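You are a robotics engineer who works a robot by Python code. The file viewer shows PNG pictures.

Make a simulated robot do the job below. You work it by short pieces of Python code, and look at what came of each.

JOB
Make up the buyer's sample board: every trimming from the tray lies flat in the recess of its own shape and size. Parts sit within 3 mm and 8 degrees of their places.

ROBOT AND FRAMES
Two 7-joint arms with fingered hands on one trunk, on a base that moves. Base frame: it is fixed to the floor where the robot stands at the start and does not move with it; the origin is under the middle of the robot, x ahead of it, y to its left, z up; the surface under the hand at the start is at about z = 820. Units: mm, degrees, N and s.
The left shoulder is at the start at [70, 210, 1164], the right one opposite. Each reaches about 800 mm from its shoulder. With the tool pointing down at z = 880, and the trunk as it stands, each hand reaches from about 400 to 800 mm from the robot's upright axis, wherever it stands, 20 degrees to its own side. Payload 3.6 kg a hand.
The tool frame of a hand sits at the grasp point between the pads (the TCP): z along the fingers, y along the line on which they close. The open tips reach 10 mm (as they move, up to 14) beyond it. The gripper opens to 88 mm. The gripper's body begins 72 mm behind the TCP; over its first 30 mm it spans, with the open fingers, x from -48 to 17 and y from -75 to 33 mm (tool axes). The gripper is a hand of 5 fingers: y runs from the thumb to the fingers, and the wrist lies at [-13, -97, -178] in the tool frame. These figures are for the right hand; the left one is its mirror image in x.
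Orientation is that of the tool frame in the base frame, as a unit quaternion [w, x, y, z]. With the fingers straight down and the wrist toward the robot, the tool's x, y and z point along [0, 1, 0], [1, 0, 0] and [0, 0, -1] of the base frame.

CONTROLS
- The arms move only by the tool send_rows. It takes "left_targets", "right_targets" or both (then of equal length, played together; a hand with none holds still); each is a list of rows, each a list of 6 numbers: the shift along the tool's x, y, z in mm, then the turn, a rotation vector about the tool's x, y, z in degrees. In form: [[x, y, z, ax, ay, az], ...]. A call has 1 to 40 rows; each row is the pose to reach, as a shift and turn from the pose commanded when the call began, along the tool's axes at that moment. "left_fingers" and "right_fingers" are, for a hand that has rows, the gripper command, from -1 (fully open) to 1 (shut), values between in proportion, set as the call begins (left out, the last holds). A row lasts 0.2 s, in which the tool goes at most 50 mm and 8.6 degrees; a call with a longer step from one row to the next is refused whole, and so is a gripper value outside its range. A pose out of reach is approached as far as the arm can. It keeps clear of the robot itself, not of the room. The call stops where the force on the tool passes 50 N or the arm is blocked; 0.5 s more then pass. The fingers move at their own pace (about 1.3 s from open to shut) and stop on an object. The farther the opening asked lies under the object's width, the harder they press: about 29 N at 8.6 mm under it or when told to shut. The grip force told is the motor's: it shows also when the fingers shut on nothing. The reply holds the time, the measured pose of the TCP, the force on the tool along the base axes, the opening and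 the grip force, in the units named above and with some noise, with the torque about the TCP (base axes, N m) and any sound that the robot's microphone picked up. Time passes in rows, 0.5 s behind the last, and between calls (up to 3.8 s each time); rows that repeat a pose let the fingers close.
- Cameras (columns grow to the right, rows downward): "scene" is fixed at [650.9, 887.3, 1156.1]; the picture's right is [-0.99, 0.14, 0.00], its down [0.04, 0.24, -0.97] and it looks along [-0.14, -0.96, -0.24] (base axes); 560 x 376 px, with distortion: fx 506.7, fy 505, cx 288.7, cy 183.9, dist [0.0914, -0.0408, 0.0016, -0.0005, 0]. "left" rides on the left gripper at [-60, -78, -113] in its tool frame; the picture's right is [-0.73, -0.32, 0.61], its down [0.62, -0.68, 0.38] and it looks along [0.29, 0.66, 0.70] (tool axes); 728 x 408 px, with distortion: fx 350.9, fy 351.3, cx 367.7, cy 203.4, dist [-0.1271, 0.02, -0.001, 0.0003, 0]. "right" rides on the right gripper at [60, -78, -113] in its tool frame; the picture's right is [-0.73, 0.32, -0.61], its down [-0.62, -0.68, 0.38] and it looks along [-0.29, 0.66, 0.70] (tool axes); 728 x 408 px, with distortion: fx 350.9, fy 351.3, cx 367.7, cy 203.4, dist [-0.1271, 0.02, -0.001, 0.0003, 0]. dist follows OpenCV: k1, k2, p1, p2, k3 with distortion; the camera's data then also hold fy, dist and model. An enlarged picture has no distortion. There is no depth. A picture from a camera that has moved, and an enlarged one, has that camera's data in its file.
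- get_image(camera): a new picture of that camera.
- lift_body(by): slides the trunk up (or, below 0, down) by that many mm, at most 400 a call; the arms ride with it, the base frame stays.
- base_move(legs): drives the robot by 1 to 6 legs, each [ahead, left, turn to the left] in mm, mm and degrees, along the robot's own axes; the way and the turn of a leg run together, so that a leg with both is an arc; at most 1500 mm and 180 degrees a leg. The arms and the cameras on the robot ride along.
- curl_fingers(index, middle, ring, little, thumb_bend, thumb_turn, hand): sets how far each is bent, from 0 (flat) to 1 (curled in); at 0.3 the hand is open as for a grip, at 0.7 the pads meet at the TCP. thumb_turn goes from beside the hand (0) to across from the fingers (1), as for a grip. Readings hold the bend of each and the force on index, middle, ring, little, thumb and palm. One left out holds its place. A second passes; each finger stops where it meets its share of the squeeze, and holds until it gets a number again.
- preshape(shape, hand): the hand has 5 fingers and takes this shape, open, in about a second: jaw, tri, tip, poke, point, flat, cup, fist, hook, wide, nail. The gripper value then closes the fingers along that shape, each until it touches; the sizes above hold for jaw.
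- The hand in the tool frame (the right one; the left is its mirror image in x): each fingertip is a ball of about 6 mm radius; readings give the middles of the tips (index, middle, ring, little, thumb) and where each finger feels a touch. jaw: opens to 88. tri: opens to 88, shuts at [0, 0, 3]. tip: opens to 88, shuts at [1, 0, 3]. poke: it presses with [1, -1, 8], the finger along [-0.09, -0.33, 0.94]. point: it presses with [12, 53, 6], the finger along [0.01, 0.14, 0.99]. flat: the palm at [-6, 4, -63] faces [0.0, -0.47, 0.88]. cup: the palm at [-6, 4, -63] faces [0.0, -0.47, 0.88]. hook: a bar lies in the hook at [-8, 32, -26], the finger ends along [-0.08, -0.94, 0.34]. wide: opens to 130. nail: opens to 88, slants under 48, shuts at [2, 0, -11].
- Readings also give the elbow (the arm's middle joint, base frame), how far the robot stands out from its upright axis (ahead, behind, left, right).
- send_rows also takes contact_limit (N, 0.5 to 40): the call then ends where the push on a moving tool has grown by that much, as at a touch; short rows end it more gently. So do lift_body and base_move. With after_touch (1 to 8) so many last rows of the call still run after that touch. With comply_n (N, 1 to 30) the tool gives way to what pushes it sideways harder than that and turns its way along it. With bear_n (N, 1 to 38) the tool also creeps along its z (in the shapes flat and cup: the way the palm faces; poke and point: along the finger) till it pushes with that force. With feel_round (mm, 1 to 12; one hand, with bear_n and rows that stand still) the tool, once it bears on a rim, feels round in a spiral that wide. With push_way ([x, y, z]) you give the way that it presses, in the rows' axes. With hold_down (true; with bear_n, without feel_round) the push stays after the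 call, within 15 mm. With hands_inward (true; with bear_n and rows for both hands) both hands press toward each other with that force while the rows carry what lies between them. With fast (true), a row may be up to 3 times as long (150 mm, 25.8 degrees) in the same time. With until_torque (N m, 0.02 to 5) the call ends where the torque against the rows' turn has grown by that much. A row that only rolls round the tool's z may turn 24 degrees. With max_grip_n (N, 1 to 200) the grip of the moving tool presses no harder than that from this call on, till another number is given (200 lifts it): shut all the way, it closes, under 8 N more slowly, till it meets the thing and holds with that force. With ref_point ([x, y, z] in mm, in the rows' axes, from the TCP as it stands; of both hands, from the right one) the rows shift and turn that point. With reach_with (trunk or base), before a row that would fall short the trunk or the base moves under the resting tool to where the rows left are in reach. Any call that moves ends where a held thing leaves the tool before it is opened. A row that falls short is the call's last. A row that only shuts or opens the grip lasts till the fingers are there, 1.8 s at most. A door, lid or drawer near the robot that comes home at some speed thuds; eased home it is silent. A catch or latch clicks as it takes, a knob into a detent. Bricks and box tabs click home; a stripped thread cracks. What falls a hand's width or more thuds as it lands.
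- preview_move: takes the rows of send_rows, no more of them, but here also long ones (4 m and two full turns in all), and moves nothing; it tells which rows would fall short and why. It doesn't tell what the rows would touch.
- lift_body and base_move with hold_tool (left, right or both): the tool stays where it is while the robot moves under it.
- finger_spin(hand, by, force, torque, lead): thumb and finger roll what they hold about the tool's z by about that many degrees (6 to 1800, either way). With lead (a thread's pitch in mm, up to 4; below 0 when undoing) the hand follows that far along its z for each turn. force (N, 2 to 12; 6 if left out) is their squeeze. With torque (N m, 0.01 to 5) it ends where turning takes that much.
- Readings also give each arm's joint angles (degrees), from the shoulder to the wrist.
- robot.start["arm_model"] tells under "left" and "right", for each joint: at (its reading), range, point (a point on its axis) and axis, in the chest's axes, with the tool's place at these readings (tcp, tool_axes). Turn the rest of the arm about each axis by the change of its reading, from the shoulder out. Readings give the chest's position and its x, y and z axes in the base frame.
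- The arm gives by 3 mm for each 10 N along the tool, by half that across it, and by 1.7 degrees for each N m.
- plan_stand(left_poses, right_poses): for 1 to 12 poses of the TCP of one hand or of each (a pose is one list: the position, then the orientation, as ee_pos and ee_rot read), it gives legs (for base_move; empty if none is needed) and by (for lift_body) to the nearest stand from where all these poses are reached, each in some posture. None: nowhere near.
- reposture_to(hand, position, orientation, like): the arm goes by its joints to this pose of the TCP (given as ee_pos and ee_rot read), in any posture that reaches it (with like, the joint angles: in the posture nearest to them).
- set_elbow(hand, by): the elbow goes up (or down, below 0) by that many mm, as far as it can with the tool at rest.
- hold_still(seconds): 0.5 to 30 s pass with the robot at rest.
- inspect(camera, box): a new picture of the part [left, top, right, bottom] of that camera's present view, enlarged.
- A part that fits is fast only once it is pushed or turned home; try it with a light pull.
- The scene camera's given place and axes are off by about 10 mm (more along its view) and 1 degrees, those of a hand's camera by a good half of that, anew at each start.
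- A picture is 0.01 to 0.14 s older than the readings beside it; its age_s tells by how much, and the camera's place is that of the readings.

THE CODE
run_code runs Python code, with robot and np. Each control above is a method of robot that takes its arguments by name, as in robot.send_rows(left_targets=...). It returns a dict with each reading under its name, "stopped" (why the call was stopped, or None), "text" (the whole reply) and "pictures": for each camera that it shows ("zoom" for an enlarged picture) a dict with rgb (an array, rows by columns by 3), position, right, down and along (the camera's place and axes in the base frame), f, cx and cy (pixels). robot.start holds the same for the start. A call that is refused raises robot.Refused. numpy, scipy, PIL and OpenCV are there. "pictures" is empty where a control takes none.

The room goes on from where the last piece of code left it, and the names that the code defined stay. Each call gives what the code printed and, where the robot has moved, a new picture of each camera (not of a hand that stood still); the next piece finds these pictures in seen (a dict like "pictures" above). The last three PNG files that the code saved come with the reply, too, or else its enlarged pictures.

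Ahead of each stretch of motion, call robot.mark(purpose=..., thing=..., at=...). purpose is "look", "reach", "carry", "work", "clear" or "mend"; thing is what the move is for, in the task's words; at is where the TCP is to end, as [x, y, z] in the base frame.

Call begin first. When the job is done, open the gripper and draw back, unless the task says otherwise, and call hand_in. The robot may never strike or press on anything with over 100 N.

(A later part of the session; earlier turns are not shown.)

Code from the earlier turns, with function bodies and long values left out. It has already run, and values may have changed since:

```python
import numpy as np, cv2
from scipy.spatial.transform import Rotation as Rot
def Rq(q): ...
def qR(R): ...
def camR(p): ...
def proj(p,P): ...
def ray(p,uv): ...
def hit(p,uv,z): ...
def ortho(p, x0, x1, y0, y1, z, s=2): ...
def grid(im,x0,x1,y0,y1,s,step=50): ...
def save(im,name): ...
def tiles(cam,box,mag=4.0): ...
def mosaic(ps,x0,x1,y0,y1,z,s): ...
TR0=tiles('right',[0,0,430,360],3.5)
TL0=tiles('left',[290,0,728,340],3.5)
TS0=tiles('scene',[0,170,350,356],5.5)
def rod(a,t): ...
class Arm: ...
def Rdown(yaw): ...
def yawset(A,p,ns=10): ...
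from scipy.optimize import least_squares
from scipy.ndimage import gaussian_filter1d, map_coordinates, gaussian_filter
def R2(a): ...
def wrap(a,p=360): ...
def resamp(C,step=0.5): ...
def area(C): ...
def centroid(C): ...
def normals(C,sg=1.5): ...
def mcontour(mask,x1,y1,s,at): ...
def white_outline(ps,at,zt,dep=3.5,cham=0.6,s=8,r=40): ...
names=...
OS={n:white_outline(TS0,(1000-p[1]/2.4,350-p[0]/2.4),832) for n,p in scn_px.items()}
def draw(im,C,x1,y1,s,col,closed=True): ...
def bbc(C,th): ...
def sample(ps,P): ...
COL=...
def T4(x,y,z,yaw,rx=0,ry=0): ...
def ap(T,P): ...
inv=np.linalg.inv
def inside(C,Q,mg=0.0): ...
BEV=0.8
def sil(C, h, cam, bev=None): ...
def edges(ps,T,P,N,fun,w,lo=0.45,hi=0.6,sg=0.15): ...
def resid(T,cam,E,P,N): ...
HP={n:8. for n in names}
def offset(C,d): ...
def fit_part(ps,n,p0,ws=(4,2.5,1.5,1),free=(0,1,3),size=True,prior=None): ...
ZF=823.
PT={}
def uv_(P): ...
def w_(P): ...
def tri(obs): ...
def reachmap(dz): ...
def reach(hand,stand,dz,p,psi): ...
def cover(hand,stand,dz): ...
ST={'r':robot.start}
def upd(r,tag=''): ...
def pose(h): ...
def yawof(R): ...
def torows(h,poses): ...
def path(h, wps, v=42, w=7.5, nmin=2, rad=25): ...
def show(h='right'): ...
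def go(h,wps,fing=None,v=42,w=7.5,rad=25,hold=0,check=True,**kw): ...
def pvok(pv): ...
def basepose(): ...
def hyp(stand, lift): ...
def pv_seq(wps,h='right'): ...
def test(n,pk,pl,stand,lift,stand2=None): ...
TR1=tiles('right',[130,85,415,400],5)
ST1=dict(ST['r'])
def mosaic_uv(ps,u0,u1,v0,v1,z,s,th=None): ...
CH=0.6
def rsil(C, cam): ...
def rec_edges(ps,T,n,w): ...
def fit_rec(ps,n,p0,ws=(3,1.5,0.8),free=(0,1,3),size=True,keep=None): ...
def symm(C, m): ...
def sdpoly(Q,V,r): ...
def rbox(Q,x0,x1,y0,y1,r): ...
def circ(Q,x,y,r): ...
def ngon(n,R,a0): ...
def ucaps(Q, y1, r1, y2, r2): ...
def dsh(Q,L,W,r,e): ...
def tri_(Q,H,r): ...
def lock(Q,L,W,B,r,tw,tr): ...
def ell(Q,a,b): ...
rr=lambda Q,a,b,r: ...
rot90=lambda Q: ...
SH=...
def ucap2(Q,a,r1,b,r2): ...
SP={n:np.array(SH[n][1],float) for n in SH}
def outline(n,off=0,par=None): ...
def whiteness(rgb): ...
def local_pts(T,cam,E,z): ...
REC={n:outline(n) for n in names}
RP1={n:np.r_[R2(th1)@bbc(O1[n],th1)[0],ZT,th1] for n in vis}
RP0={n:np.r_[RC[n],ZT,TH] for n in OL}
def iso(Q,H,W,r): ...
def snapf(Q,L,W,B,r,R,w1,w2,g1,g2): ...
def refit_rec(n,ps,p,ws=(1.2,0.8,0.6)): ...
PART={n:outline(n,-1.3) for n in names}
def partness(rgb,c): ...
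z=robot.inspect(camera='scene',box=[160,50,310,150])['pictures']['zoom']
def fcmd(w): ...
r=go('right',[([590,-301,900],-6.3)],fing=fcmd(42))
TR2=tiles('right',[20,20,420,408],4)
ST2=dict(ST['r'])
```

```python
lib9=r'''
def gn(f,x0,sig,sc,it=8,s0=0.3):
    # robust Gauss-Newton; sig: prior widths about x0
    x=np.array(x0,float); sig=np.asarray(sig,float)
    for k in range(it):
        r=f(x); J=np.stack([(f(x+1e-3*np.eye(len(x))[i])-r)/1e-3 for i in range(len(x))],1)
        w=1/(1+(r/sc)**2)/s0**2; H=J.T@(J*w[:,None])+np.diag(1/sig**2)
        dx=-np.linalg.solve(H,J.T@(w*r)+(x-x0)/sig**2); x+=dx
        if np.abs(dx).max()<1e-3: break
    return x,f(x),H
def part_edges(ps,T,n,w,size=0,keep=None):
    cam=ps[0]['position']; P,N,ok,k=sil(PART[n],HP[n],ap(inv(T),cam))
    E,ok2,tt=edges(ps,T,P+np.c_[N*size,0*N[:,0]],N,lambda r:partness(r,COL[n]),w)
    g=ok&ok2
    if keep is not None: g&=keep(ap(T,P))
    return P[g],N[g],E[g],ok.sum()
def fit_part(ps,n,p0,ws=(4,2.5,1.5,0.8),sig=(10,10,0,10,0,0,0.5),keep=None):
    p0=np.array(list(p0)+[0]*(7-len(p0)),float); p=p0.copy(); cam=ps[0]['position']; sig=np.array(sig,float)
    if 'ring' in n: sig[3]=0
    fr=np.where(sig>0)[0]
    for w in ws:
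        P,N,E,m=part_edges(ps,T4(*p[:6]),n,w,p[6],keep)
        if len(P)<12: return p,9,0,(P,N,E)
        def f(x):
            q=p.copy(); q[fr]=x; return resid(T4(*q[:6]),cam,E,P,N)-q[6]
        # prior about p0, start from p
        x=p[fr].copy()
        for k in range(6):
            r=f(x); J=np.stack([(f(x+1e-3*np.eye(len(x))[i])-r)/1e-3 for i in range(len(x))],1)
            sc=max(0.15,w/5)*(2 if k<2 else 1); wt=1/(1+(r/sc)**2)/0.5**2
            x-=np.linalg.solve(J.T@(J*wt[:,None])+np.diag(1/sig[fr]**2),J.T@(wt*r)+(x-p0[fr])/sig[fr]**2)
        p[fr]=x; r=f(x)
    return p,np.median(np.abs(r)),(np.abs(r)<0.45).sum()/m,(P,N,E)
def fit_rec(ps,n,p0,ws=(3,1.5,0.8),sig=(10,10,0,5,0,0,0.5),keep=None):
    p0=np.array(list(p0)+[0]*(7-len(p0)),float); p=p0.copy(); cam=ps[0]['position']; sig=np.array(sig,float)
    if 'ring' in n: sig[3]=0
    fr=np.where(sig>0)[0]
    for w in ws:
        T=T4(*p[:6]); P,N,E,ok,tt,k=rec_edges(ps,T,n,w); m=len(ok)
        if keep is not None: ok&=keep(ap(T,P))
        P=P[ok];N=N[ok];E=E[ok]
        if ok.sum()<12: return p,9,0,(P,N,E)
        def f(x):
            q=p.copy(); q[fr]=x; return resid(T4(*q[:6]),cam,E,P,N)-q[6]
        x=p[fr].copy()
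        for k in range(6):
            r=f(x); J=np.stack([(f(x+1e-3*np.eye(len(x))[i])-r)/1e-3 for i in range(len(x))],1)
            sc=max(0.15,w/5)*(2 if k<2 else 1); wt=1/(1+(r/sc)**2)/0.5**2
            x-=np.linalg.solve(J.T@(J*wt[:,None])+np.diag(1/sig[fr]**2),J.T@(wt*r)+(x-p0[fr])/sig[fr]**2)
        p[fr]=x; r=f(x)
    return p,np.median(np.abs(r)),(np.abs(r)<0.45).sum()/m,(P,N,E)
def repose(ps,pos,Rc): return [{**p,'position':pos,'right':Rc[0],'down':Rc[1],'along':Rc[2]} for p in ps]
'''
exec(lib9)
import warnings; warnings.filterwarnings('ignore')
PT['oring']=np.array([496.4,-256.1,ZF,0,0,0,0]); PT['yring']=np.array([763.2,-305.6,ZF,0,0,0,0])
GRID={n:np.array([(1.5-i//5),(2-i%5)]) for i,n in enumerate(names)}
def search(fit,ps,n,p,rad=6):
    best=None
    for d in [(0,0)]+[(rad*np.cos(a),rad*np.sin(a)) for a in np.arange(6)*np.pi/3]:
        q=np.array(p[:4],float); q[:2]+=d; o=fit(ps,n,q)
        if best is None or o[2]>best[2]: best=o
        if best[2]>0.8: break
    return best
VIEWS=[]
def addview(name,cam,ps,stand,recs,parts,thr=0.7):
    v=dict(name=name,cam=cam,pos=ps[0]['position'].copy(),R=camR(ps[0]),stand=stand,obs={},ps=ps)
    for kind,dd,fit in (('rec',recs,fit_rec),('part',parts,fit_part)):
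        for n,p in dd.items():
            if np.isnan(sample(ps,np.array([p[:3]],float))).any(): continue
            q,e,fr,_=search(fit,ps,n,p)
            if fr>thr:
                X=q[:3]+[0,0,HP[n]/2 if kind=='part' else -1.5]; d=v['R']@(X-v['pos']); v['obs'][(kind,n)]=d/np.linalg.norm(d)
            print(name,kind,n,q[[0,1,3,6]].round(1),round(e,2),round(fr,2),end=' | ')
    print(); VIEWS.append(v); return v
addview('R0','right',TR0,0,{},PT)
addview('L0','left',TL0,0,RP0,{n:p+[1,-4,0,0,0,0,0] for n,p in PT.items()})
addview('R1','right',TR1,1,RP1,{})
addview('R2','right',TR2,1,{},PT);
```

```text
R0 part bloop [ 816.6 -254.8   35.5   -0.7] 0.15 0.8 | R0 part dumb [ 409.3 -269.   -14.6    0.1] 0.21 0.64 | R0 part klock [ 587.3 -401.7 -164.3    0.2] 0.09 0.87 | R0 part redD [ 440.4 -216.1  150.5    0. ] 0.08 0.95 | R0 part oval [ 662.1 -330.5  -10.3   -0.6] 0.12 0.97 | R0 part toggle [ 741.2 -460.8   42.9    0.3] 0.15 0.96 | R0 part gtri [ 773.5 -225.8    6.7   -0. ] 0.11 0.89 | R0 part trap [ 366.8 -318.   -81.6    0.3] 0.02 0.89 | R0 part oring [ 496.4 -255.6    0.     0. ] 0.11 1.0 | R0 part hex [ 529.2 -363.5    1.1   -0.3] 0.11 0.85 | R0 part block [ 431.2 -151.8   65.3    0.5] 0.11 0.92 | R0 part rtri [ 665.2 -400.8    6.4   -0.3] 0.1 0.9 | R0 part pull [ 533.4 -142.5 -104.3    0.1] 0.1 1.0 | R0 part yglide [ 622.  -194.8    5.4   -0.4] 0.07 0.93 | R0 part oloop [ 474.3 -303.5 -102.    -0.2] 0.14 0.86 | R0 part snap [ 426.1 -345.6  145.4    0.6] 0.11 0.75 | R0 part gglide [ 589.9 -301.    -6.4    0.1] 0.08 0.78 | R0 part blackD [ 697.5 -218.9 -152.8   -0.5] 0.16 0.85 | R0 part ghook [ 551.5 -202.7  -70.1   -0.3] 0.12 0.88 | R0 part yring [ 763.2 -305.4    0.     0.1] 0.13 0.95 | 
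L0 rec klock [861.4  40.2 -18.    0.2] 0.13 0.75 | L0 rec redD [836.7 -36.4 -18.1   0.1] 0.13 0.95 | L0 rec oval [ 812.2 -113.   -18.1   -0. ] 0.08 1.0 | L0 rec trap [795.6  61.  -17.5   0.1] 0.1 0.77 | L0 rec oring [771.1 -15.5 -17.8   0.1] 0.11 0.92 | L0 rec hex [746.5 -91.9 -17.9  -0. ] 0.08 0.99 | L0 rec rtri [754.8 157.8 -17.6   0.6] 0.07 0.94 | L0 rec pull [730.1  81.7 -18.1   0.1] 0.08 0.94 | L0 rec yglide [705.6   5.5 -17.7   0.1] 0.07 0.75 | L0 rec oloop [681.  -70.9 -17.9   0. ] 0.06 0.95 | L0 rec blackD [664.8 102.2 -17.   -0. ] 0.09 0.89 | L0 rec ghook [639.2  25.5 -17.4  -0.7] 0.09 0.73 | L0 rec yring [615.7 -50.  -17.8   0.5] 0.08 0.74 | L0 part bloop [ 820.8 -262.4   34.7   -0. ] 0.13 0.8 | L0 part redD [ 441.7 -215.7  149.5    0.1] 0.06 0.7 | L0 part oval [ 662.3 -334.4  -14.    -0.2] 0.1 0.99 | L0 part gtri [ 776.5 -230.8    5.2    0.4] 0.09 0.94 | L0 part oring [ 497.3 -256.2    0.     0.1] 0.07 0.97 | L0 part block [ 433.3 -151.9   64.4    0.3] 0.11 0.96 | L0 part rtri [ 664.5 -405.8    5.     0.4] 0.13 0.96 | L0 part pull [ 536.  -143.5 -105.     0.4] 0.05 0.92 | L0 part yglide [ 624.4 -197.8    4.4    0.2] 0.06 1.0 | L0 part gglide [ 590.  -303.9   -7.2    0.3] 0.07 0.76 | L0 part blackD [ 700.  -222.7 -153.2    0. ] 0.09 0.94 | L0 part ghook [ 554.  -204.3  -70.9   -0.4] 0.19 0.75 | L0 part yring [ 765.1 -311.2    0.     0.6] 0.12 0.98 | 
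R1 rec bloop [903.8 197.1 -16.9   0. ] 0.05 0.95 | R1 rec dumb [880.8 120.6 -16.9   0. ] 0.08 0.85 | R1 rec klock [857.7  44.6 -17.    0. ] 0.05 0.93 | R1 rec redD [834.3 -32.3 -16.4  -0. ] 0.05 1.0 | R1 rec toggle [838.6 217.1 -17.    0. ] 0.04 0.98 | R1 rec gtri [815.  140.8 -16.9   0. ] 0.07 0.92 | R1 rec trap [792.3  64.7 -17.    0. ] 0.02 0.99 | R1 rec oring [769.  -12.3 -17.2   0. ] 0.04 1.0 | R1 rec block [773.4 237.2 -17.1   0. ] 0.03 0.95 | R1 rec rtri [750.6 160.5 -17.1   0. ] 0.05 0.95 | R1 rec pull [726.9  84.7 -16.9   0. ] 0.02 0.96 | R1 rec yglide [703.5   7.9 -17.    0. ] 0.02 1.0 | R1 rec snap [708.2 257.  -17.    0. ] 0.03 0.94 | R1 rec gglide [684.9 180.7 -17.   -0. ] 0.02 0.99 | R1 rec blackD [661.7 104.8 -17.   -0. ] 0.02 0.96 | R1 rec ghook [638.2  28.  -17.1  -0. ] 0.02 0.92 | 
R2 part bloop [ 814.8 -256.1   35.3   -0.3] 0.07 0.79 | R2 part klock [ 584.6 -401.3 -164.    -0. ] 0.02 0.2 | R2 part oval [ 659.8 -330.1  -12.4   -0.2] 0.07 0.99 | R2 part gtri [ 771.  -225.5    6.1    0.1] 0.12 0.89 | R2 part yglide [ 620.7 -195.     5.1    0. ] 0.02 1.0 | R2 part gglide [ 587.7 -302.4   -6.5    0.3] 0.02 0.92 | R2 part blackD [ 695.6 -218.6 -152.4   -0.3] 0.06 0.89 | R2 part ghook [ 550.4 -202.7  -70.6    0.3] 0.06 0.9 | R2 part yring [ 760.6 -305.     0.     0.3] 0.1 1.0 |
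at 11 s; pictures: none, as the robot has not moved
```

```python
lib10=r'''
from scipy.sparse import lil_matrix
M={'right':np.zeros(6),'left':np.zeros(6),'scene':np.zeros(6),'board':np.r_[0,0,0,0,68.3,79.8],'zf':np.array([823.])}
def corr(cam,pos,Rc,stand,Mm=None,vn=None):
    Mm=M if Mm is None else Mm; m=Mm[cam]+(0 if vn is None else vn)
    pos=pos+Rc.T@m[:3]; Rc=Rot.from_rotvec(np.radians(m[3:])).as_matrix().T@Rc
    if cam!='scene' and ('st',stand) in Mm:
        s=Mm[('st',stand)]; Rz=T4(0,0,0,s[2])[:3,:3]; o=np.array([650.,0,0]); pos=Rz@(pos-o)+o+[s[0],s[1],0]; Rc=Rc@Rz.T
    return pos,Rc
def recpose(n,Mm=None):
    Mm=M if Mm is None else Mm; b=Mm['board']; l=GRID[n]*b[4:6]+Mm.get(('ro',n),0)
    return np.r_[b[:2]+R2(b[3])@l,b[2],b[3]]
def ba(pri,verbose=True,views=None):
    views=VIEWS if views is None else views
    keys={}
    def add(k,x0,sg):
        if k not in M: M[k]=np.array(x0,float)
        keys[k]=(np.array(x0,float),np.array(sg,float)*np.ones(len(x0)))
    add('right',np.zeros(6),[4,4,4,.5,.5,.5]); add('left',np.zeros(6),[4,4,4,.5,.5,.5]); add('scene',np.zeros(6),[10,10,15,1,1,1])
    add('board',[748,73,pri['zt'][0],-17.3,68.3,79.8],[30,30,pri['zt'][1],3,3,3]); add('zf',[pri['zf'][0]],[pri['zf'][1]])
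    for n in names: add(('ro',n),[0,0],0.25)
    for v in views:
        add(('vn',v['name']),np.zeros(6),[.3,.3,.3,.07,.07,.07] if v['cam']!='scene' else 1e-3)
        if v['cam']!='scene' and v['stand']!=1: add(('st',v['stand']),np.zeros(3),[2,2,.25])
        for (kind,n) in v['obs']:
            if kind=='part': add(('p',n),PT0[n][:2],30)
    idx={};o=0
    for k,(x0,sg) in keys.items(): idx[k]=slice(o,o+len(x0)); o+=len(x0)
    X0=np.concatenate([a for a,b in keys.values()]); SG=np.concatenate([b for a,b in keys.values()]); x=np.concatenate([M[k] for k in keys])
    def fv(v,Mm):
        pos,Rc=corr(v['cam'],v['pos'],v['R'],v['stand'],Mm,Mm[('vn',v['name'])]); out=[]
        for (kind,n),d in v['obs'].items():
            X=recpose(n,Mm)[:3]-[0,0,1.5] if kind=='rec' else np.r_[Mm[('p',n)],Mm['zf'][0]+HP[n]/2]
            q=Rc@(X-pos); L=np.linalg.norm(q); e=q-d*L; a=np.cross(d,[0,1,0]); a/=np.linalg.norm(a)
            out+=list(np.array([e@a,e@np.cross(d,a)])/((0.1 if kind=='rec' else 0.17)+L*0.0002))
        return np.array(out)
    for it in range(5):
        Mm={k:x[i] for k,i in idx.items()}; H=np.diag(1/SG**2); g=(x-X0)/SG**2; rs={}
        for v in views:
            if not v['obs']: continue
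            ks=[v['cam'],('vn',v['name']),('st',v['stand']),'board','zf']+[('ro',n) if kind=='rec' else ('p',n) for kind,n in v['obs']]
            cols=np.concatenate([np.arange(o)[idx[k]] for k in ks if k in idx]); r=fv(v,Mm); J=np.zeros((len(r),len(cols))); rs[v['name']]=r
            for j,c in enumerate(cols): x[c]+=1e-3; J[:,j]=(fv(v,Mm)-r)/1e-3; x[c]-=1e-3
            w=1/(1+(r/(2.5 if it>1 else 100))**2); H[np.ix_(cols,cols)]+=J.T@(J*w[:,None]); g[cols]+=J.T@(w*r)
        x=x-np.linalg.solve(H,g)
    sd=np.sqrt(np.diag(inv(H)))
    for k,i in idx.items(): M[k]=x[i].copy()
    if verbose:
        for k in keys:
            if isinstance(k,str) or k[0]=='st': print(k,M[k].round(2),'+-',sd[idx[k]].round(2))
        for v in views:
            if v['obs']: print(v['name'],len(v['obs']),'rms',np.sqrt((rs[v['name']]**2).mean()).round(2),M[('vn',v['name'])].round(2))
    return rs
'''
exec(lib10)
PT0={n:p.copy() for n,p in PT.items()}
M['board']=np.r_[748,73,835.5,-17.3,68.3,79.8]
addview('S0','scene',TS0,0,{n:np.r_[R2(-16.3)@bbc(OS[n],-16.3)[0],832,-16.3] for n in names},{},thr=0.5)
rs=ba(dict(zt=(835.5,4),zf=(823,3)))
for n in names: print(n,M[('ro',n)].round(2),(M[('p',n)]-PT0[n][:2]).round(1) if ('p',n) in M else '',end=' | ')
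```

```text
S0 rec bloop [913.3 209.2 -16.2  -0.2] 0.09 0.76 | S0 rec dumb [890.4 131.  -15.8  -0.2] 0.14 0.75 | S0 rec klock [867.4  52.7 -16.1  -0.1] 0.2 0.68 | S0 rec redD [844.3 -24.8 -16.1  -0.3] 0.15 0.74 | S0 rec oval [ 821.7 -102.8  -17.4   -0.4] 0.12 0.82 | S0 rec toggle [846.3 228.4 -16.2   0.3] 0.11 0.81 | S0 rec gtri [823.3 150.8 -16.6   0.2] 0.07 0.83 | S0 rec trap [800.3  72.8 -17.1  -0.3] 0.11 0.78 | S0 rec oring [777.9  -4.9 -16.3  -0.3] 0.14 0.83 | S0 rec hex [755.1 -82.6 -15.9  -0.3] 0.15 0.73 | S0 rec block [779.9 248.3 -16.4   0.3] 0.12 0.71 | S0 rec rtri [757.5 170.2 -16.4   0.4] 0.1 0.82 | S0 rec pull [734.4  92.8 -16.3   0. ] 0.08 0.81 | S0 rec yglide [711.5  15.  -15.8  -0.3] 0.29 0.66 | S0 rec oloop [688.7 -62.4 -15.9  -0.2] 0.17 0.77 | S0 rec snap [713.5 268.7 -15.9  -0.1] 0.19 0.7 | S0 rec gglide [690.7 190.2 -16.3   0.3] 0.07 0.93 | S0 rec blackD [667.5 112.6 -16.7  -0.2] 0.16 0.81 | S0 rec ghook [645.6  34.9 -16.3  -0.3] 0.24 0.65 | S0 rec yring [622.4 -42.5 -16.3   0.3] 0.23 0.79 | 
right [-2.37 -1.46 -0.84 -0.08 -0.05  0.42] +- [2.21 2.12 1.92 0.12 0.13 0.13]
left [-2.59 -0.78  0.51 -0.71  0.02 -0.03] +- [2.39 2.49 1.82 0.15 0.13 0.15]
scene [-10.12  -1.41  11.81   0.01   1.1    0.11] +- [3.27 2.22 4.75 0.05 0.17 0.07]
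board [758.31  77.68 833.97 -17.41  68.35  80.18] +- [3.18 2.56 2.3  0.17 0.34 0.4 ]
zf [823.16] +- [1.93]
('st', 0) [-1.12  0.38 -0.01] +- [1.   1.07 0.1 ]
R0 19 rms 0.8 [-0.07  0.06  0.04 -0.04 -0.03 -0.02]
L0 26 rms 0.69 [-0.01 -0.    0.   -0.01  0.   -0.  ]
R1 16 rms 0.46 [-0.06  0.02 -0.03  0.01 -0.04  0.01]
R2 8 rms 0.98 [ 0.12 -0.08 -0.02  0.03  0.07  0.02]
S0 20 rms 0.58 [-0. -0.  0.  0.  0.  0.]
bloop [0.12 0.07] [-1.2  0.7] | dumb [ 0.12 -0.07]  | klock [-0.02  0.14] [-3.   3.4] | redD [-0.1  -0.02] [-1.   4.2] | oval [ 0.01 -0.02] [-2.5  3.1] | toggle [-0.05 -0.04] [-4.2  2.9] | gtri [-0.22 -0.11] [-1.6  2.4] | trap [-0.1   0.09] [-1.7  4.4] | oring [ 0.01 -0.03] [-1.3  4.3] | hex [-0. -0.] [-2.4  3.6] | block [-0.02  0.06] [-0.6  4. ] | rtri [ 0.28 -0.12] [-3.2  2.8] | pull [0.04 0.11] [-0.4  3.7] | yglide [0.01 0.01] [-0.7  2.9] | oloop [0.04 0.01] [-1.7  3.7] | snap [-0.03  0.08] [-2.   4.2] | gglide [-0.03 -0.13] [-2.3  2.7] | blackD [-0.03  0.07] [-1.3  2.8] | ghook [-0.08 -0.12] [-0.5  3.6] | yring [0.07 0.04] [-2.4  2.6] |
at 11 s; pictures: none, as the robot has not moved
```

```python
def cps(ps,cam='right',stand=1,vn=None):
    pos,Rc=corr(cam,ps[0]['position'],camR(ps[0]),stand,None,vn); return repose(ps,pos,Rc)
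def tipsW(st,h='right'):
    p=np.array(st[h+'_ee_pos']); R=Rq(st[h+'_ee_rot']); return p+np.array(st[h+'_fingertips'])@R.T
def overlay_tips(z,st,cam='right',sc=2):
    zc=cps([z],cam)[0]; im=cv2.resize(z['rgb'],None,fx=sc,fy=sc,interpolation=cv2.INTER_CUBIC)
    for X in tipsW(st)[[0,4]]:
        for pp,col in ((z,(255,255,0)),(zc,(255,0,0))):
            uv=proj(pp,X); d=(X-pp['position'])@camR(pp)[2]; cv2.circle(im,tuple(((uv+.5)*sc*16).astype(int)),int(6*pp['f']/d*sc*16),col,1,cv2.LINE_AA,4)
    return im
za=robot.inspect(camera='right',box=[300,180,460,360])['pictures']['zoom']
save(overlay_tips(za,ST['r']),'a.png')
zb=robot.inspect(camera='scene',box=[190,125,283,187])['pictures']['zoom']
save(overlay_tips(zb,ST['r'],'scene'),'b.png')
print(za['position'],ST['r']['right_ee_pos'], (za['position']-pose('right')[0])@pose('right')[1], (camR(za)@pose('right')[1]).round(4))
print((TR0[0]['position']-robot.start['right_ee_pos'])@Rq(robot.start['right_ee_rot']),(camR(TR0[0])@Rq(robot.start['right_ee_rot'])).round(4))
print((TR1[0]['position']-ST1['right_ee_pos'])@Rq(ST1['right_ee_rot']),(camR(TR1[0])@Rq(ST1['right_ee_rot'])).round(4))
```

```text
[ 517.7 -231.  1013.7] [589.1, -299.7, 901.2] [  60.26738693  -78.36477251 -112.69740238] [[-0.7269  0.3243 -0.6053]
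 [-0.6233 -0.6816  0.3833]
 [-0.2883  0.6559  0.6976]]
[  61.02674752  -77.83094703 -111.90839902] [[-0.7248  0.3202 -0.61  ]
 [-0.6235 -0.6815  0.3832]
 [-0.293   0.6581  0.6936]]
[  59.94444496  -77.42159071 -112.95862433] [[-0.7249  0.3229 -0.6086]
 [-0.6242 -0.6815  0.3819]
 [-0.2914  0.6567  0.6956]]
at 11 s; pictures: a.png, b.png
```

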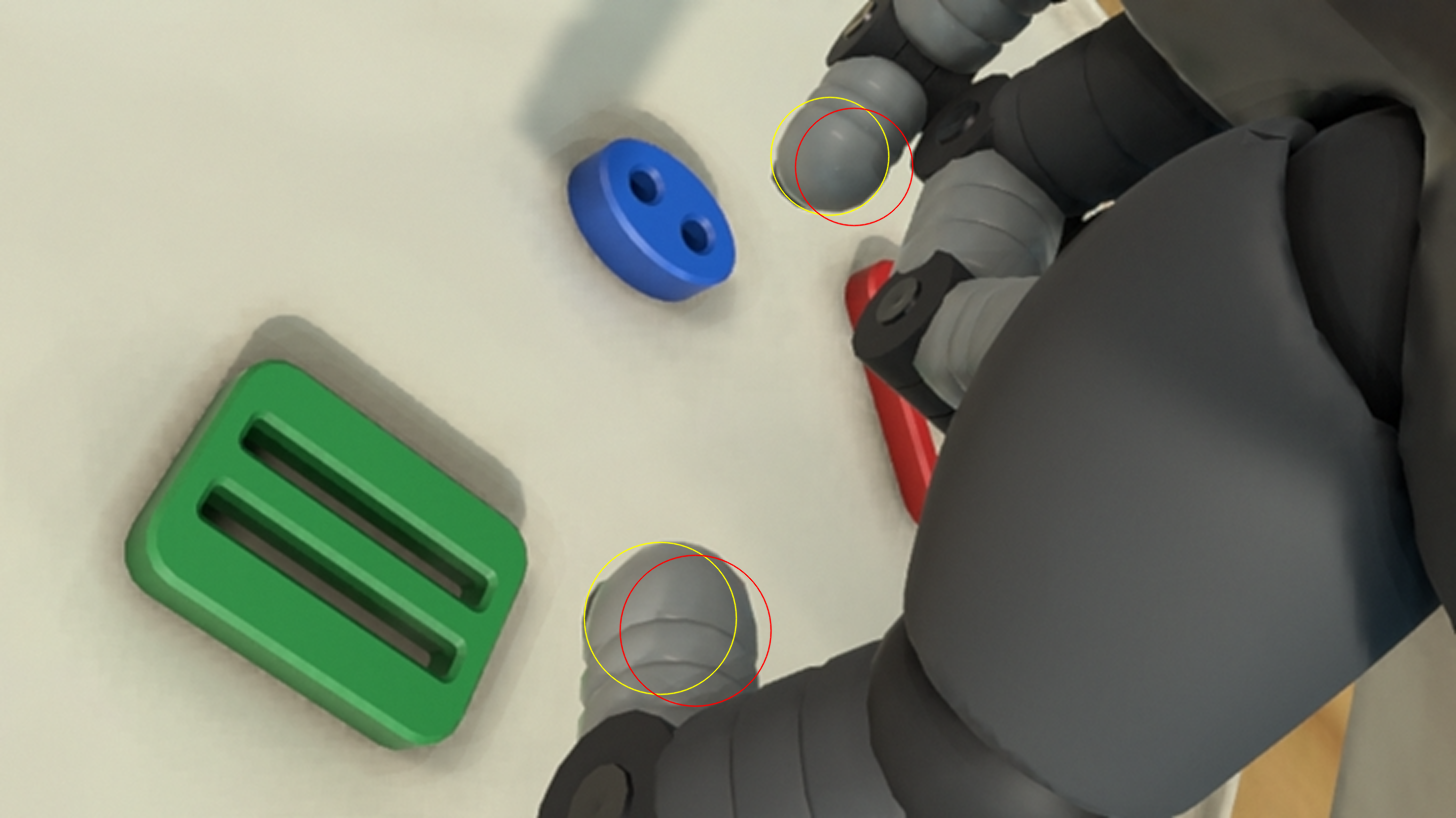

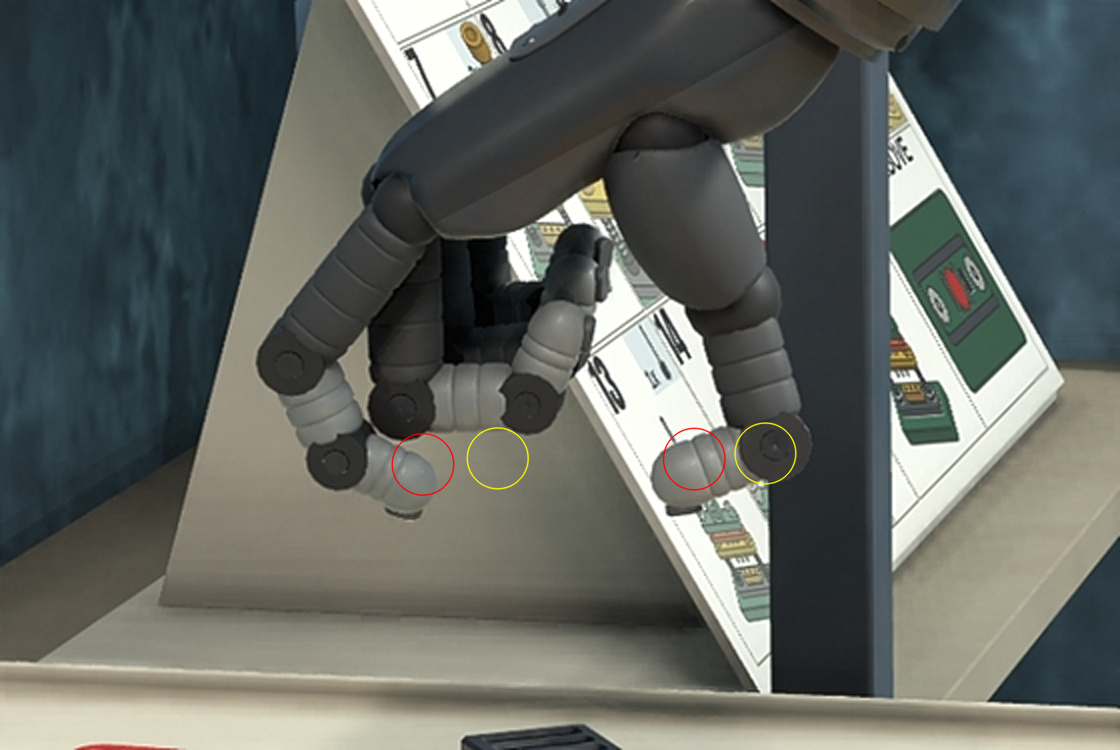

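```python
src=lib10.replace("X=recpose(n,Mm)[:3]-[0,0,1.5] if kind=='rec' else np.r_[Mm[('p',n)],Mm['zf'][0]+HP[n]/2]","X=np.array(n) if kind=='pt' else recpose(n,Mm)[:3]-[0,0,1.5] if kind=='rec' else np.r_[Mm[('p',n)],Mm['zf'][0]+HP[n]/2]").replace("(0.1 if kind=='rec' else 0.17)","(0.1 if kind=='rec' else 0.5 if kind=='pt' else 0.17)").replace("for kind,n in v['obs']]","for kind,n in v['obs'] if kind!='pt']")
src=src[src.index('def corr'):]; exec(src); lib10b=src
tw=tipsW(ST2)
def addpt(v,z,X,px):
    d=v['R']@ray(z,np.array(px)/2-.25); v['obs'][('pt',tuple(X))]=d
VD={v['name']:v for v in VIEWS}
addpt(VD['R2'],za,tw[0],(834,156)); addpt(VD['R2'],za,tw[4],(678,620))
addpt(VD['S0'],zb,tw[0],(405,482)); addpt(VD['S0'],zb,tw[4],(684,480))
rs=ba(dict(zt=(835.5,6),zf=(823,6)))
save(overlay_tips(za,ST['r']),'a.png'); save(overlay_tips(zb,ST['r'],'scene'),'b.png')
# thickness from the scene camera
SC=cps(TS0,'scene')
for n in names:
    p=np.r_[M[('p',n)] if ('p',n) in M else PT0[n][:2]+[-1.5,4.2],M['zf'][0],PT0[n][3]-0.3]; PT[n]=np.r_[p,0,0,0]
    h0=HP[n]; out=[]
    T=T4(*p); cam=SC[0]['position']
    P,N,ok,k=sil(PART[n],h0,ap(inv(T),cam)); res=[]
    for side in (k>1.5,k<-1.5):
        Pw=ap(T,P[ok&side]); t=np.arange(-4,4,0.05); rgb=sample(SC,Pw[:,None]+t[None,:,None]*[0,0,1.]); f=np.nan_to_num(partness(rgb,COL[n])).mean(0)
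        g=gaussian_filter1d(f,3,order=1); res.append(t[np.argmin(g)] if len(res)==0 else t[np.argmax(g)])
    print(n,round(h0+res[0]-res[1],1),np.round(res,1),end=' | ')
```

```text
right [-1.19 -1.11 -3.25 -0.18  0.02  0.52] +- [0.56 0.57 0.95 0.1  0.12 0.1 ]
left [-3.38 -1.35 -1.51 -0.61  0.1   0.05] +- [1.4  1.2  1.21 0.14 0.12 0.13]
scene [-11.07  -5.08  16.1    0.01   1.25   0.15] +- [2.37 1.11 2.73 0.05 0.11 0.06]
board [755.93  76.11 838.09 -17.57  68.02  79.78] +- [0.9  0.93 0.7  0.12 0.18 0.21]
zf [825.21] +- [1.17]
('st', 0) [-1.41  1.14 -0.03] +- [0.96 0.9  0.1 ]
R0 19 rms 0.8 [-0.09  0.05  0.04 -0.03 -0.04 -0.02]
L0 26 rms 0.7 [-0.02 -0.01 -0.01 -0.01  0.    0.  ]
R1 16 rms 0.46 [ 0.01  0.04 -0.1   0.01 -0.02  0.01]
R2 10 rms 0.92 [ 0.07 -0.1   0.04  0.02  0.06  0.02]
S0 22 rms 0.6 [-0. -0.  0.  0.  0.  0.]
bloop 7.3 [-1.3 -0.5] | dumb 8.0 [-0.7 -0.6] | klock 8.4 [-0.3 -0.8] | redD 7.2 [-1.3 -0.5] | oval 11.0 [-0.3 -0.3] | toggle 12.0 [-0.8 -0.8] | gtri 7.8 [-0.7 -0.5] | trap 11.0 [-0.7 -0.6] | oring 5.3 [-3.3 -0.6] | hex 7.3 [-1.3 -0.6] | block 9.4 [-0.1 -0.5] | rtri 7.4 [-1.2 -0.6] | pull 7.7 [-1.  -0.7] | yglide 7.7 [-0.8 -0.5] | oloop 7.5 [-1.2 -0.6] | snap 8.7 [-0.3 -1. ] | gglide 8.7 [ 0.  -0.7] | blackD 7.7 [-0.9 -0.5] | ghook 7.5 [-1.  -0.5] | yring 7.8 [-0.8 -0.6] |
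at 11 s; pictures: a.png, b.png
```

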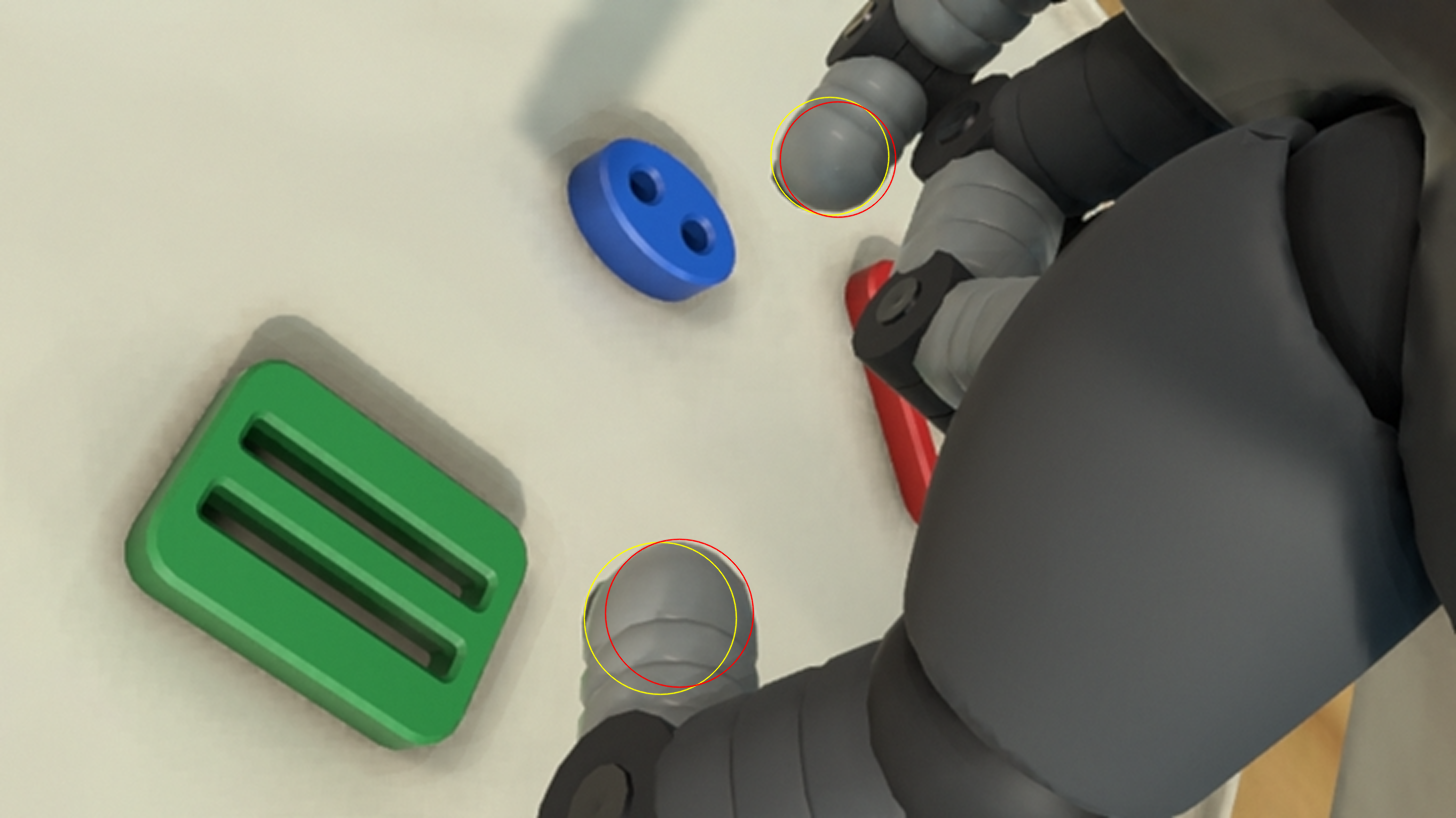

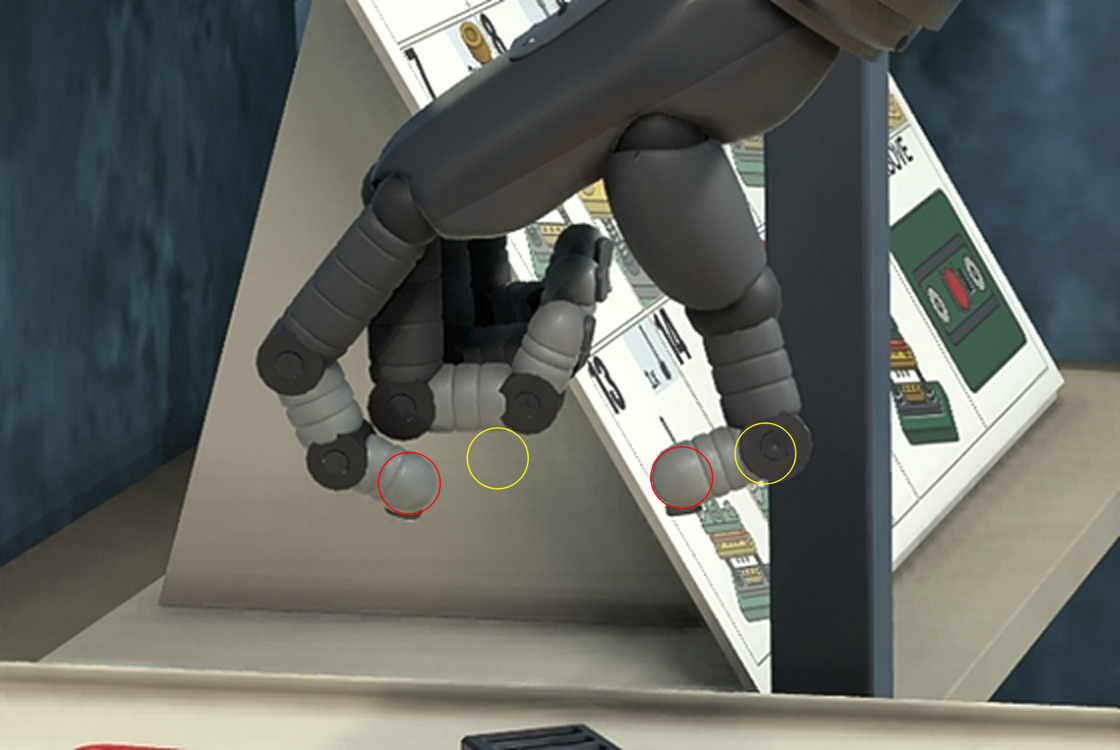

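```python
HP={n:7.5 for n in names}; HP.update(toggle=12,oval=11,trap=11,block=9,klock=8.5,snap=8.5,gglide=8.5,dumb=8)
PAIRS=[(TR0[0],robot.start),(TR1[0],ST1),(TR2[0],ST2)]
def camT(p): T=np.eye(4); T[:3,:3]=camR(p).T; T[:3,3]=p['position']; return T
def eeT(st,h='right'): T=np.eye(4); T[:3,:3]=Rq(st[h+'_ee_rot']); T[:3,3]=st[h+'_ee_pos']; return T
TCS=[inv(eeT(s))@camT(p) for p,s in PAIRS]
def TCnom():
    T=np.eye(4); T[:3,3]=np.mean([t[:3,3] for t in TCS],0); T[:3,:3]=Rot.from_matrix([t[:3,:3] for t in TCS]).mean().as_matrix(); return T
def note_pair(r):
    if 'right' in r['pictures']:
        p=r['pictures']['right']; TCS.append(inv(eeT(r))@camT(p)); ST['cam']=p
q,e,fr,_=fit_part(cps(TR2),'gglide',PT['gglide'][:4]); print(q,e,fr)
tp=np.array(ST['r']['right_fingertips'])[[0,4]].mean(0); yaw=q[3]
tgt=np.r_[q[:2],0]-Rdown(yaw)@[tp[0],tp[1],0]
r=go('right',[([tgt[0],tgt[1],828],yaw)],v=30); note_pair(r)
rows=[[0,0,2.*k,0,0,0] for k in range(1,7)]
r=upd(robot.send_rows(right_targets=rows,contact_limit=3),'touch'); note_pair(r); show(); print(r['text'])
print([t[:3,3].round(1) for t in TCS])
```

```text
[ 585.52440555 -299.13140334  825.21214152   -7.06084438    0.            0.            0.11560608] 0.029426970575352034 0.9198606271777003
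t=12.7 right pos [ 586.2 -300.1  826. ] yaw -6.81 z-axis [-0.0002 -0.0028] F [0.0, 0.5, -0.1] w 42.7 gf 0.0 q [88.9, 114.0, -123.0, 70.9, 134.3, -26.9, -47.3] stop None
t=14.3 right pos [ 587.3 -302.3  818.9] yaw -6.81 z-axis [-0.0002 -0.0028] F [0.1, 0.6, 2.5] w 41.4 gf 0.0 q [91.0, 113.5, -125.3, 69.7, 135.1, -26.8, -48.5] stop stopped in row 6 (right hand): the force on the tool changed by as much as was asked; the commanded pose now lies on the row's line, as far along as the tool got
time_s: 14.3
left_ee_pos: [409.2, 840.0, 1055.6]
left_ee_rot: [0.0, 0.726, 0.688, 0.002]
left_contact_force: [-0.1, 0.6, 0.4]
left_moment: [0.02, -0.02, 0.02]
left_grip_width: 87.7
left_grip_force: 0.1
left_shape: jaw
left_bend: [0.3, 0.3, 0.3, 0.3, 0.3, 0.97]
left_finger forces: [0.1, 0.0, 0.0, 0.0, 0.0, 0.0]
left_fingertips: [[-5.4, 49.0, 2.2], [9.5, 50.6, 3.3], [22.7, 49.7, -0.5], [36.2, 48.2, -16.0], [-0.4, -50.0, 1.0]]
left_joint angles: [129.2, 107.0, -107.4, 123.0, 93.2, -75.8, -2.0]
left_elbow: [46.0, 835.1, 1117.8]
right_ee_pos: [587.3, -302.3, 818.9]
right_ee_rot: [0.001, 0.748, 0.664, -0.001]
right_contact_force: [0.1, 0.6, 2.5]
right_moment: [-0.01, -0.01, 0.01]
right_grip_width: 41.4
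right_grip_force: 0.0
right_shape: nail
right_bend: [0.59, 0.93, 0.95, 0.96, 0.38, 1.0]
right_finger forces: [1.6, 0.0, 0.0, 0.0, 1.3, 0.0]
right_fingertips: [[1.5, 26.3, -10.8], [-7.3, -3.4, -39.0], [-20.7, -5.4, -45.7], [-30.8, -6.8, -52.4], [1.1, -27.7, -10.3]]
right_touch: [[3.4, 24.5, -4.1], -, -, -, [-1.8, -24.5, -4.7]]
right_joint angles: [91.0, 113.5, -125.3, 69.7, 135.1, -26.8, -48.5]
right_elbow: [288.7, -151.8, 1146.3]
right joints allow a turn about the tool's z of: [10.0, -30.0]
trunk travel left (down, up): [-702.0, 238.0]
robot x, y, heading: [171.7, 336.8, 17.0]
stands out: [443.0, 267.0, 573.0, 788.0]
chest position: [169.1, 336.5, 1165.7]
chest axes: [[0.9559, 0.2937, -0.0003], [-0.2937, 0.9559, 0.0001], [0.0003, 0.0, 1.0]]
stopped in row 6 (right hand): the force on the tool changed by as much as was asked; the commanded pose now lies on the row's line, as far along as the tool got
[array([  61. ,  -77.8, -111.9]), array([  59.9,  -77.4, -113. ]), array([  60.3,  -78.4, -112.7])]
at 14 s; pictures: scene, right
```

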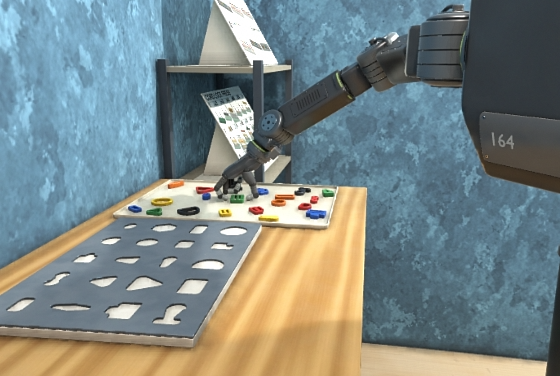

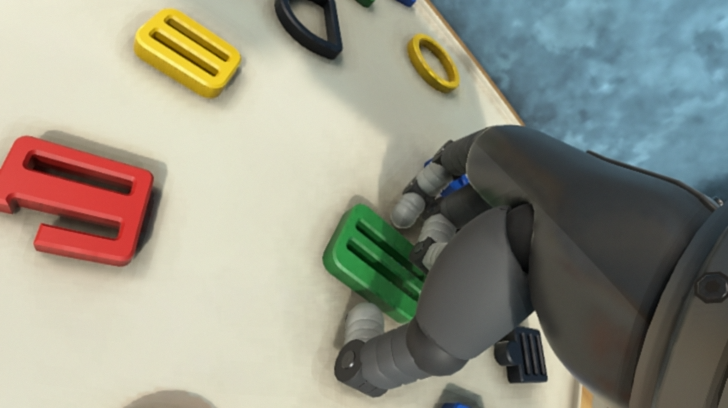

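```python
def snap(cam,box):
    z=robot.inspect(camera=cam,box=[int(b) for b in box])['pictures']['zoom']
    if cam=='right': TCS.append(inv(eeT(ST['r']))@camT(z)) if ST.get('tlast')!=ST['r']['time_s'] else None; ST['tlast']=ST['r']['time_s']
    return z
def toolT(z): return camT(z)@inv(TCnom())
def ovl(z,items,sc=2,tips=None):
    im=cv2.resize(z['rgb'],None,fx=sc,fy=sc,interpolation=cv2.INTER_CUBIC) if sc!=1 else z['rgb'].copy()
    for P,col,kind in items:
        uv=((proj(z,P)+.5)*sc-.5)*16; uv=np.clip(uv,-1e6,1e6).astype(np.int32)
        if kind=='l': cv2.polylines(im,[uv],True,col,1,cv2.LINE_AA,4)
        else:
            for q in uv: cv2.circle(im,(int(q[0]),int(q[1])),20,col,-1,cv2.LINE_AA,4)
    return im
def pitems(n,p,E=None):
    T=T4(*p[:6]); o=[(ap(T,np.c_[PART[n],np.full(len(PART[n]),h)]),c,'l') for h,c in ((0,(0,255,255)),(HP[n]-BEV,(255,0,255)))]
    return o+([(E,(255,255,255),'p')] if E is not None else [])
z=snap('right',[290,190,450,350]); zc=cps([z])
q,e,fr,(P,N,E)=fit_part(zc,'gglide',q[:4]); print(q,e,fr)
T=toolT(z); print('tool',T[:3,3].round(2),yawof(T[:3,:3]),T[:2,2],'part in tool',ap(inv(T),q[:3]).round(2))
save(ovl(zc[0],pitems('gglide',q,E)),'a.png')
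zb=snap('scene',[205,165,275,212]); save(cv2.resize(zb['rgb'],None,fx=2,fy=2,interpolation=cv2.INTER_CUBIC),'b.png')
print([t[:3,3].round(1) for t in TCS])
```

```text
[ 585.85044039 -299.04458312  825.21214152   -7.1462167     0.            0.           -0.16249558] 0.03209407605960267 0.49825783972125437
tool [ 587.58 -301.96  818.89] -6.830357405074162 [ 0.00156541 -0.00132125] part in tool [ 2.68 -2.05 -6.33]
[array([  61. ,  -77.8, -111.9]), array([  59.9,  -77.4, -113. ]), array([  60.3,  -78.4, -112.7]), array([  60.7,  -77.8, -112.5])]
at 14 s; pictures: a.png, b.png
```

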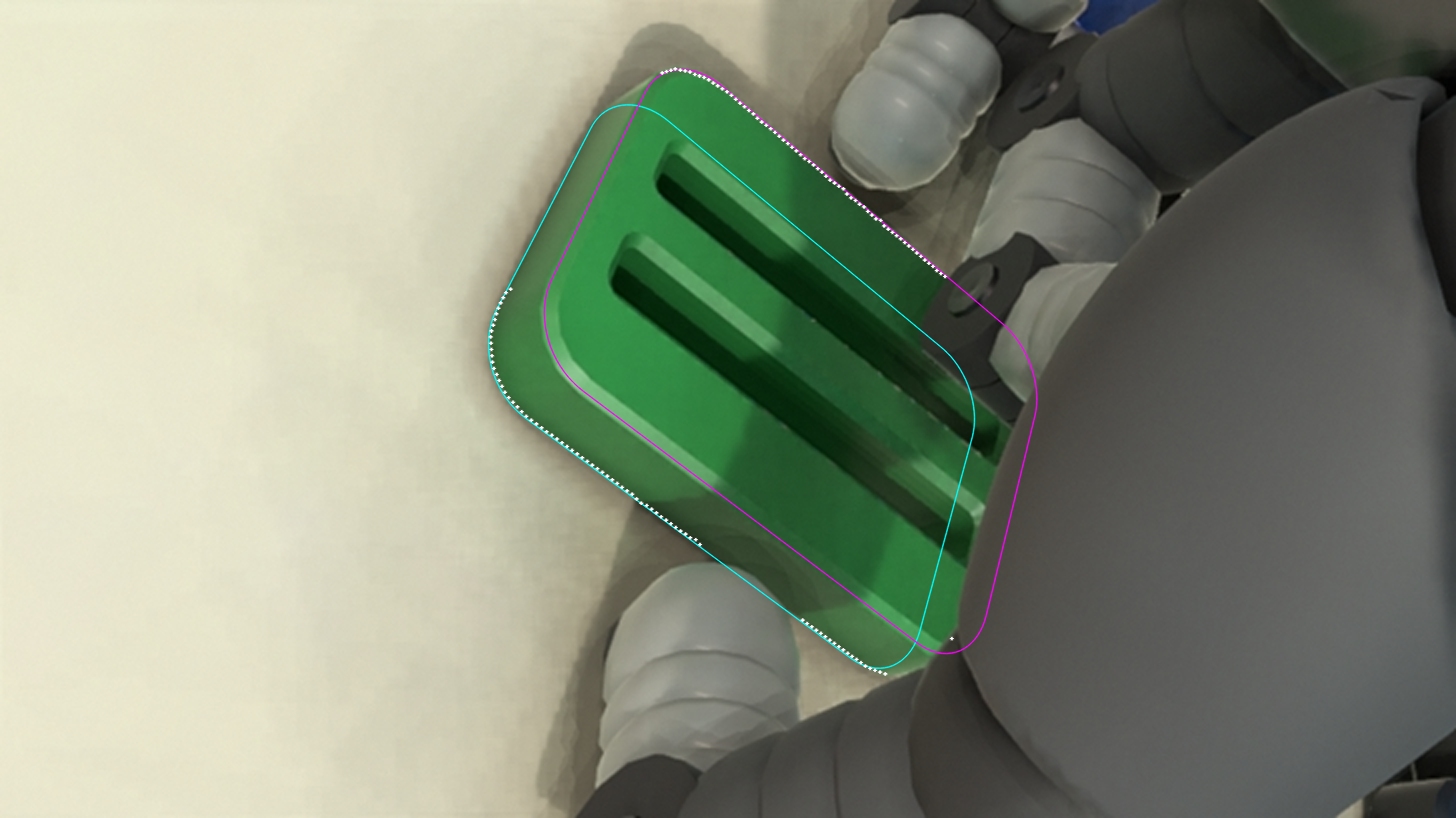

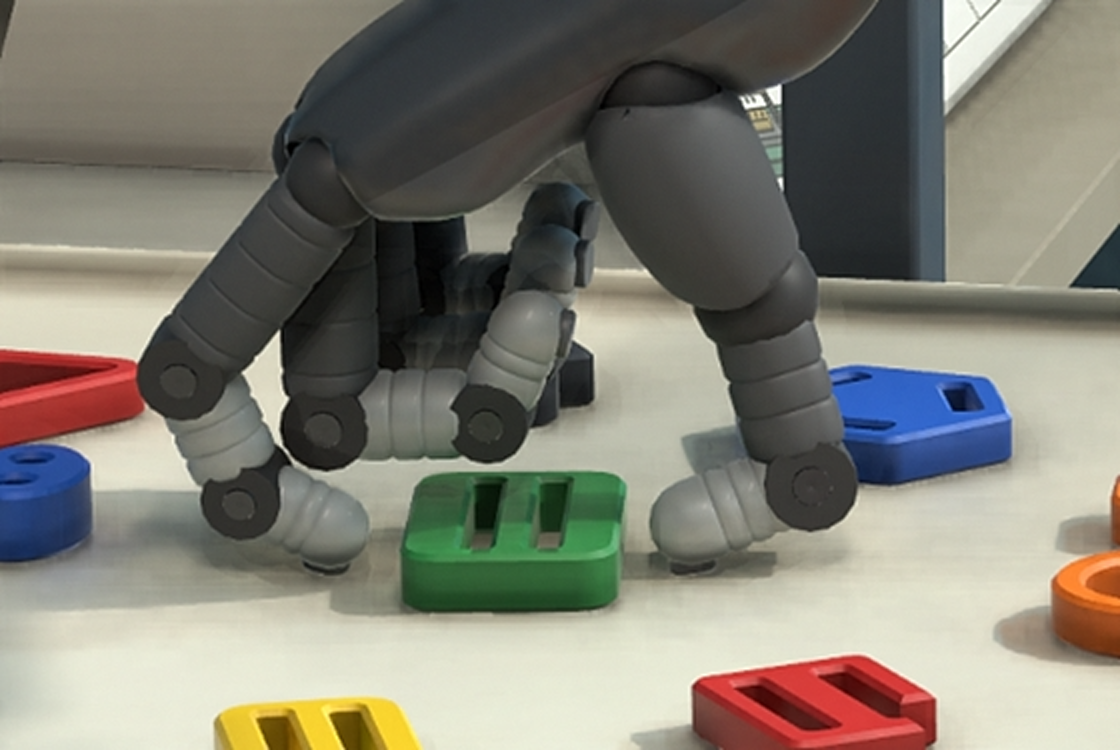

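```python
robot.mark(purpose='carry',thing='green slider (trimming) to its recess',at=[684,178,833])
r=upd(robot.send_rows(right_targets=[[0]*6]*4,right_fingers=1,max_grip_n=5,bear_n=2),'close'); show(); print(r['right_fingertips'],r.get('right_touch'),r['right_finger forces'])
z=snap('right',[290,190,450,350]); zc=cps([z])
q,e,fr,(P,N,E)=fit_part(zc,'gglide',q[:4]); print(q,e,fr)
T=toolT(z); print('tool',T[:3,3].round(2),yawof(T[:3,:3]),T[:2,2],'part in tool',ap(inv(T),q[:3]).round(2))
r=upd(robot.send_rows(right_targets=[[0,0,-d,0,0,0] for d in (4,12,20,28)]),'lift'); show(); print(r['right_fingertips'],r.get('right_touch'),r['right_finger forces'])
z=snap('right',[290,190,450,350]); zc=cps([z]); T2=toolT(z); print('tool',T2[:3,3].round(2),yawof(T2[:3,:3]),T2[:2,2])
q0=np.r_[ap(T2@inv(T),q[:3]),q[3]]
q2,e,fr,(P,N,E)=fit_part(zc,'gglide',q0,sig=(5,5,0.01,10,5,5,0.5)); print(q2,e,fr,ap(inv(T2),q2[:3]).round(2))
save(ovl(zc[0],pitems('gglide',q2,E)),'a.png')
zb=snap('scene',[205,158,275,205]); save(cv2.resize(zb['rgb'],None,fx=2,fy=2,interpolation=cv2.INTER_CUBIC),'b.png')
```

```text
t=15.7 right pos [ 587.1 -302.4  818.8] yaw -6.81 z-axis [-0.0002 -0.0028] F [-0.2, -0.5, 0.8] w 27.2 gf 5.2 q [91.1, 113.6, -125.3, 69.7, 135.1, -26.8, -48.5] stop None
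[[1.9, 18.5, -11.2], [-7.0, -3.4, -43.9], [-20.3, -5.9, -49.9], [-29.7, -6.6, -55.0], [0.9, -22.1, -10.7]] [[1.3, 14.9, -9.3], None, None, None, [1.6, -16.3, -10.8]] [5.9, 0.1, 0.1, 0.0, 5.0, 0.0]
[ 585.45316197 -299.25816693  825.21214152   -6.41882076    0.            0.           -0.1741251 ] 0.036687793782910816 0.46689895470383275
tool [ 587.37 -302.11  818.77] -6.832100887005858 [ 0.00105477 -0.00140969] part in tool [ 2.6  -2.24 -6.45]
t=17.1 right pos [ 586.1 -300.2  847.2] yaw -6.81 z-axis [-0.0015 -0.0013] F [0.7, -0.6, 0.7] w 26.6 gf 4.8 q [84.4, 115.4, -116.7, 72.9, 131.6, -28.8, -44.0] stop None
[[2.7, 18.7, -9.5], [-7.0, -1.1, -48.9], [-20.8, -4.7, -53.9], [-31.3, -4.5, -57.9], [0.4, -20.6, -11.5]] [[1.5, 15.1, -9.7], None, None, None, [0.3, -17.0, -11.0]] [5.3, 0.1, 0.0, 0.1, 5.3, 0.0]
tool [ 586.87 -301.73  848.47] -6.8234911514823 [-0.00128443 -0.00161742]
[ 585.8013237  -297.4247588   854.91959985   -2.71010086    4.27070809   -6.298357     -1.05927558] 0.08276997479865145 0.6341463414634146 [ 4.14 -1.58 -6.46]
at 17 s; pictures: scene, right, a.png, b.png
```

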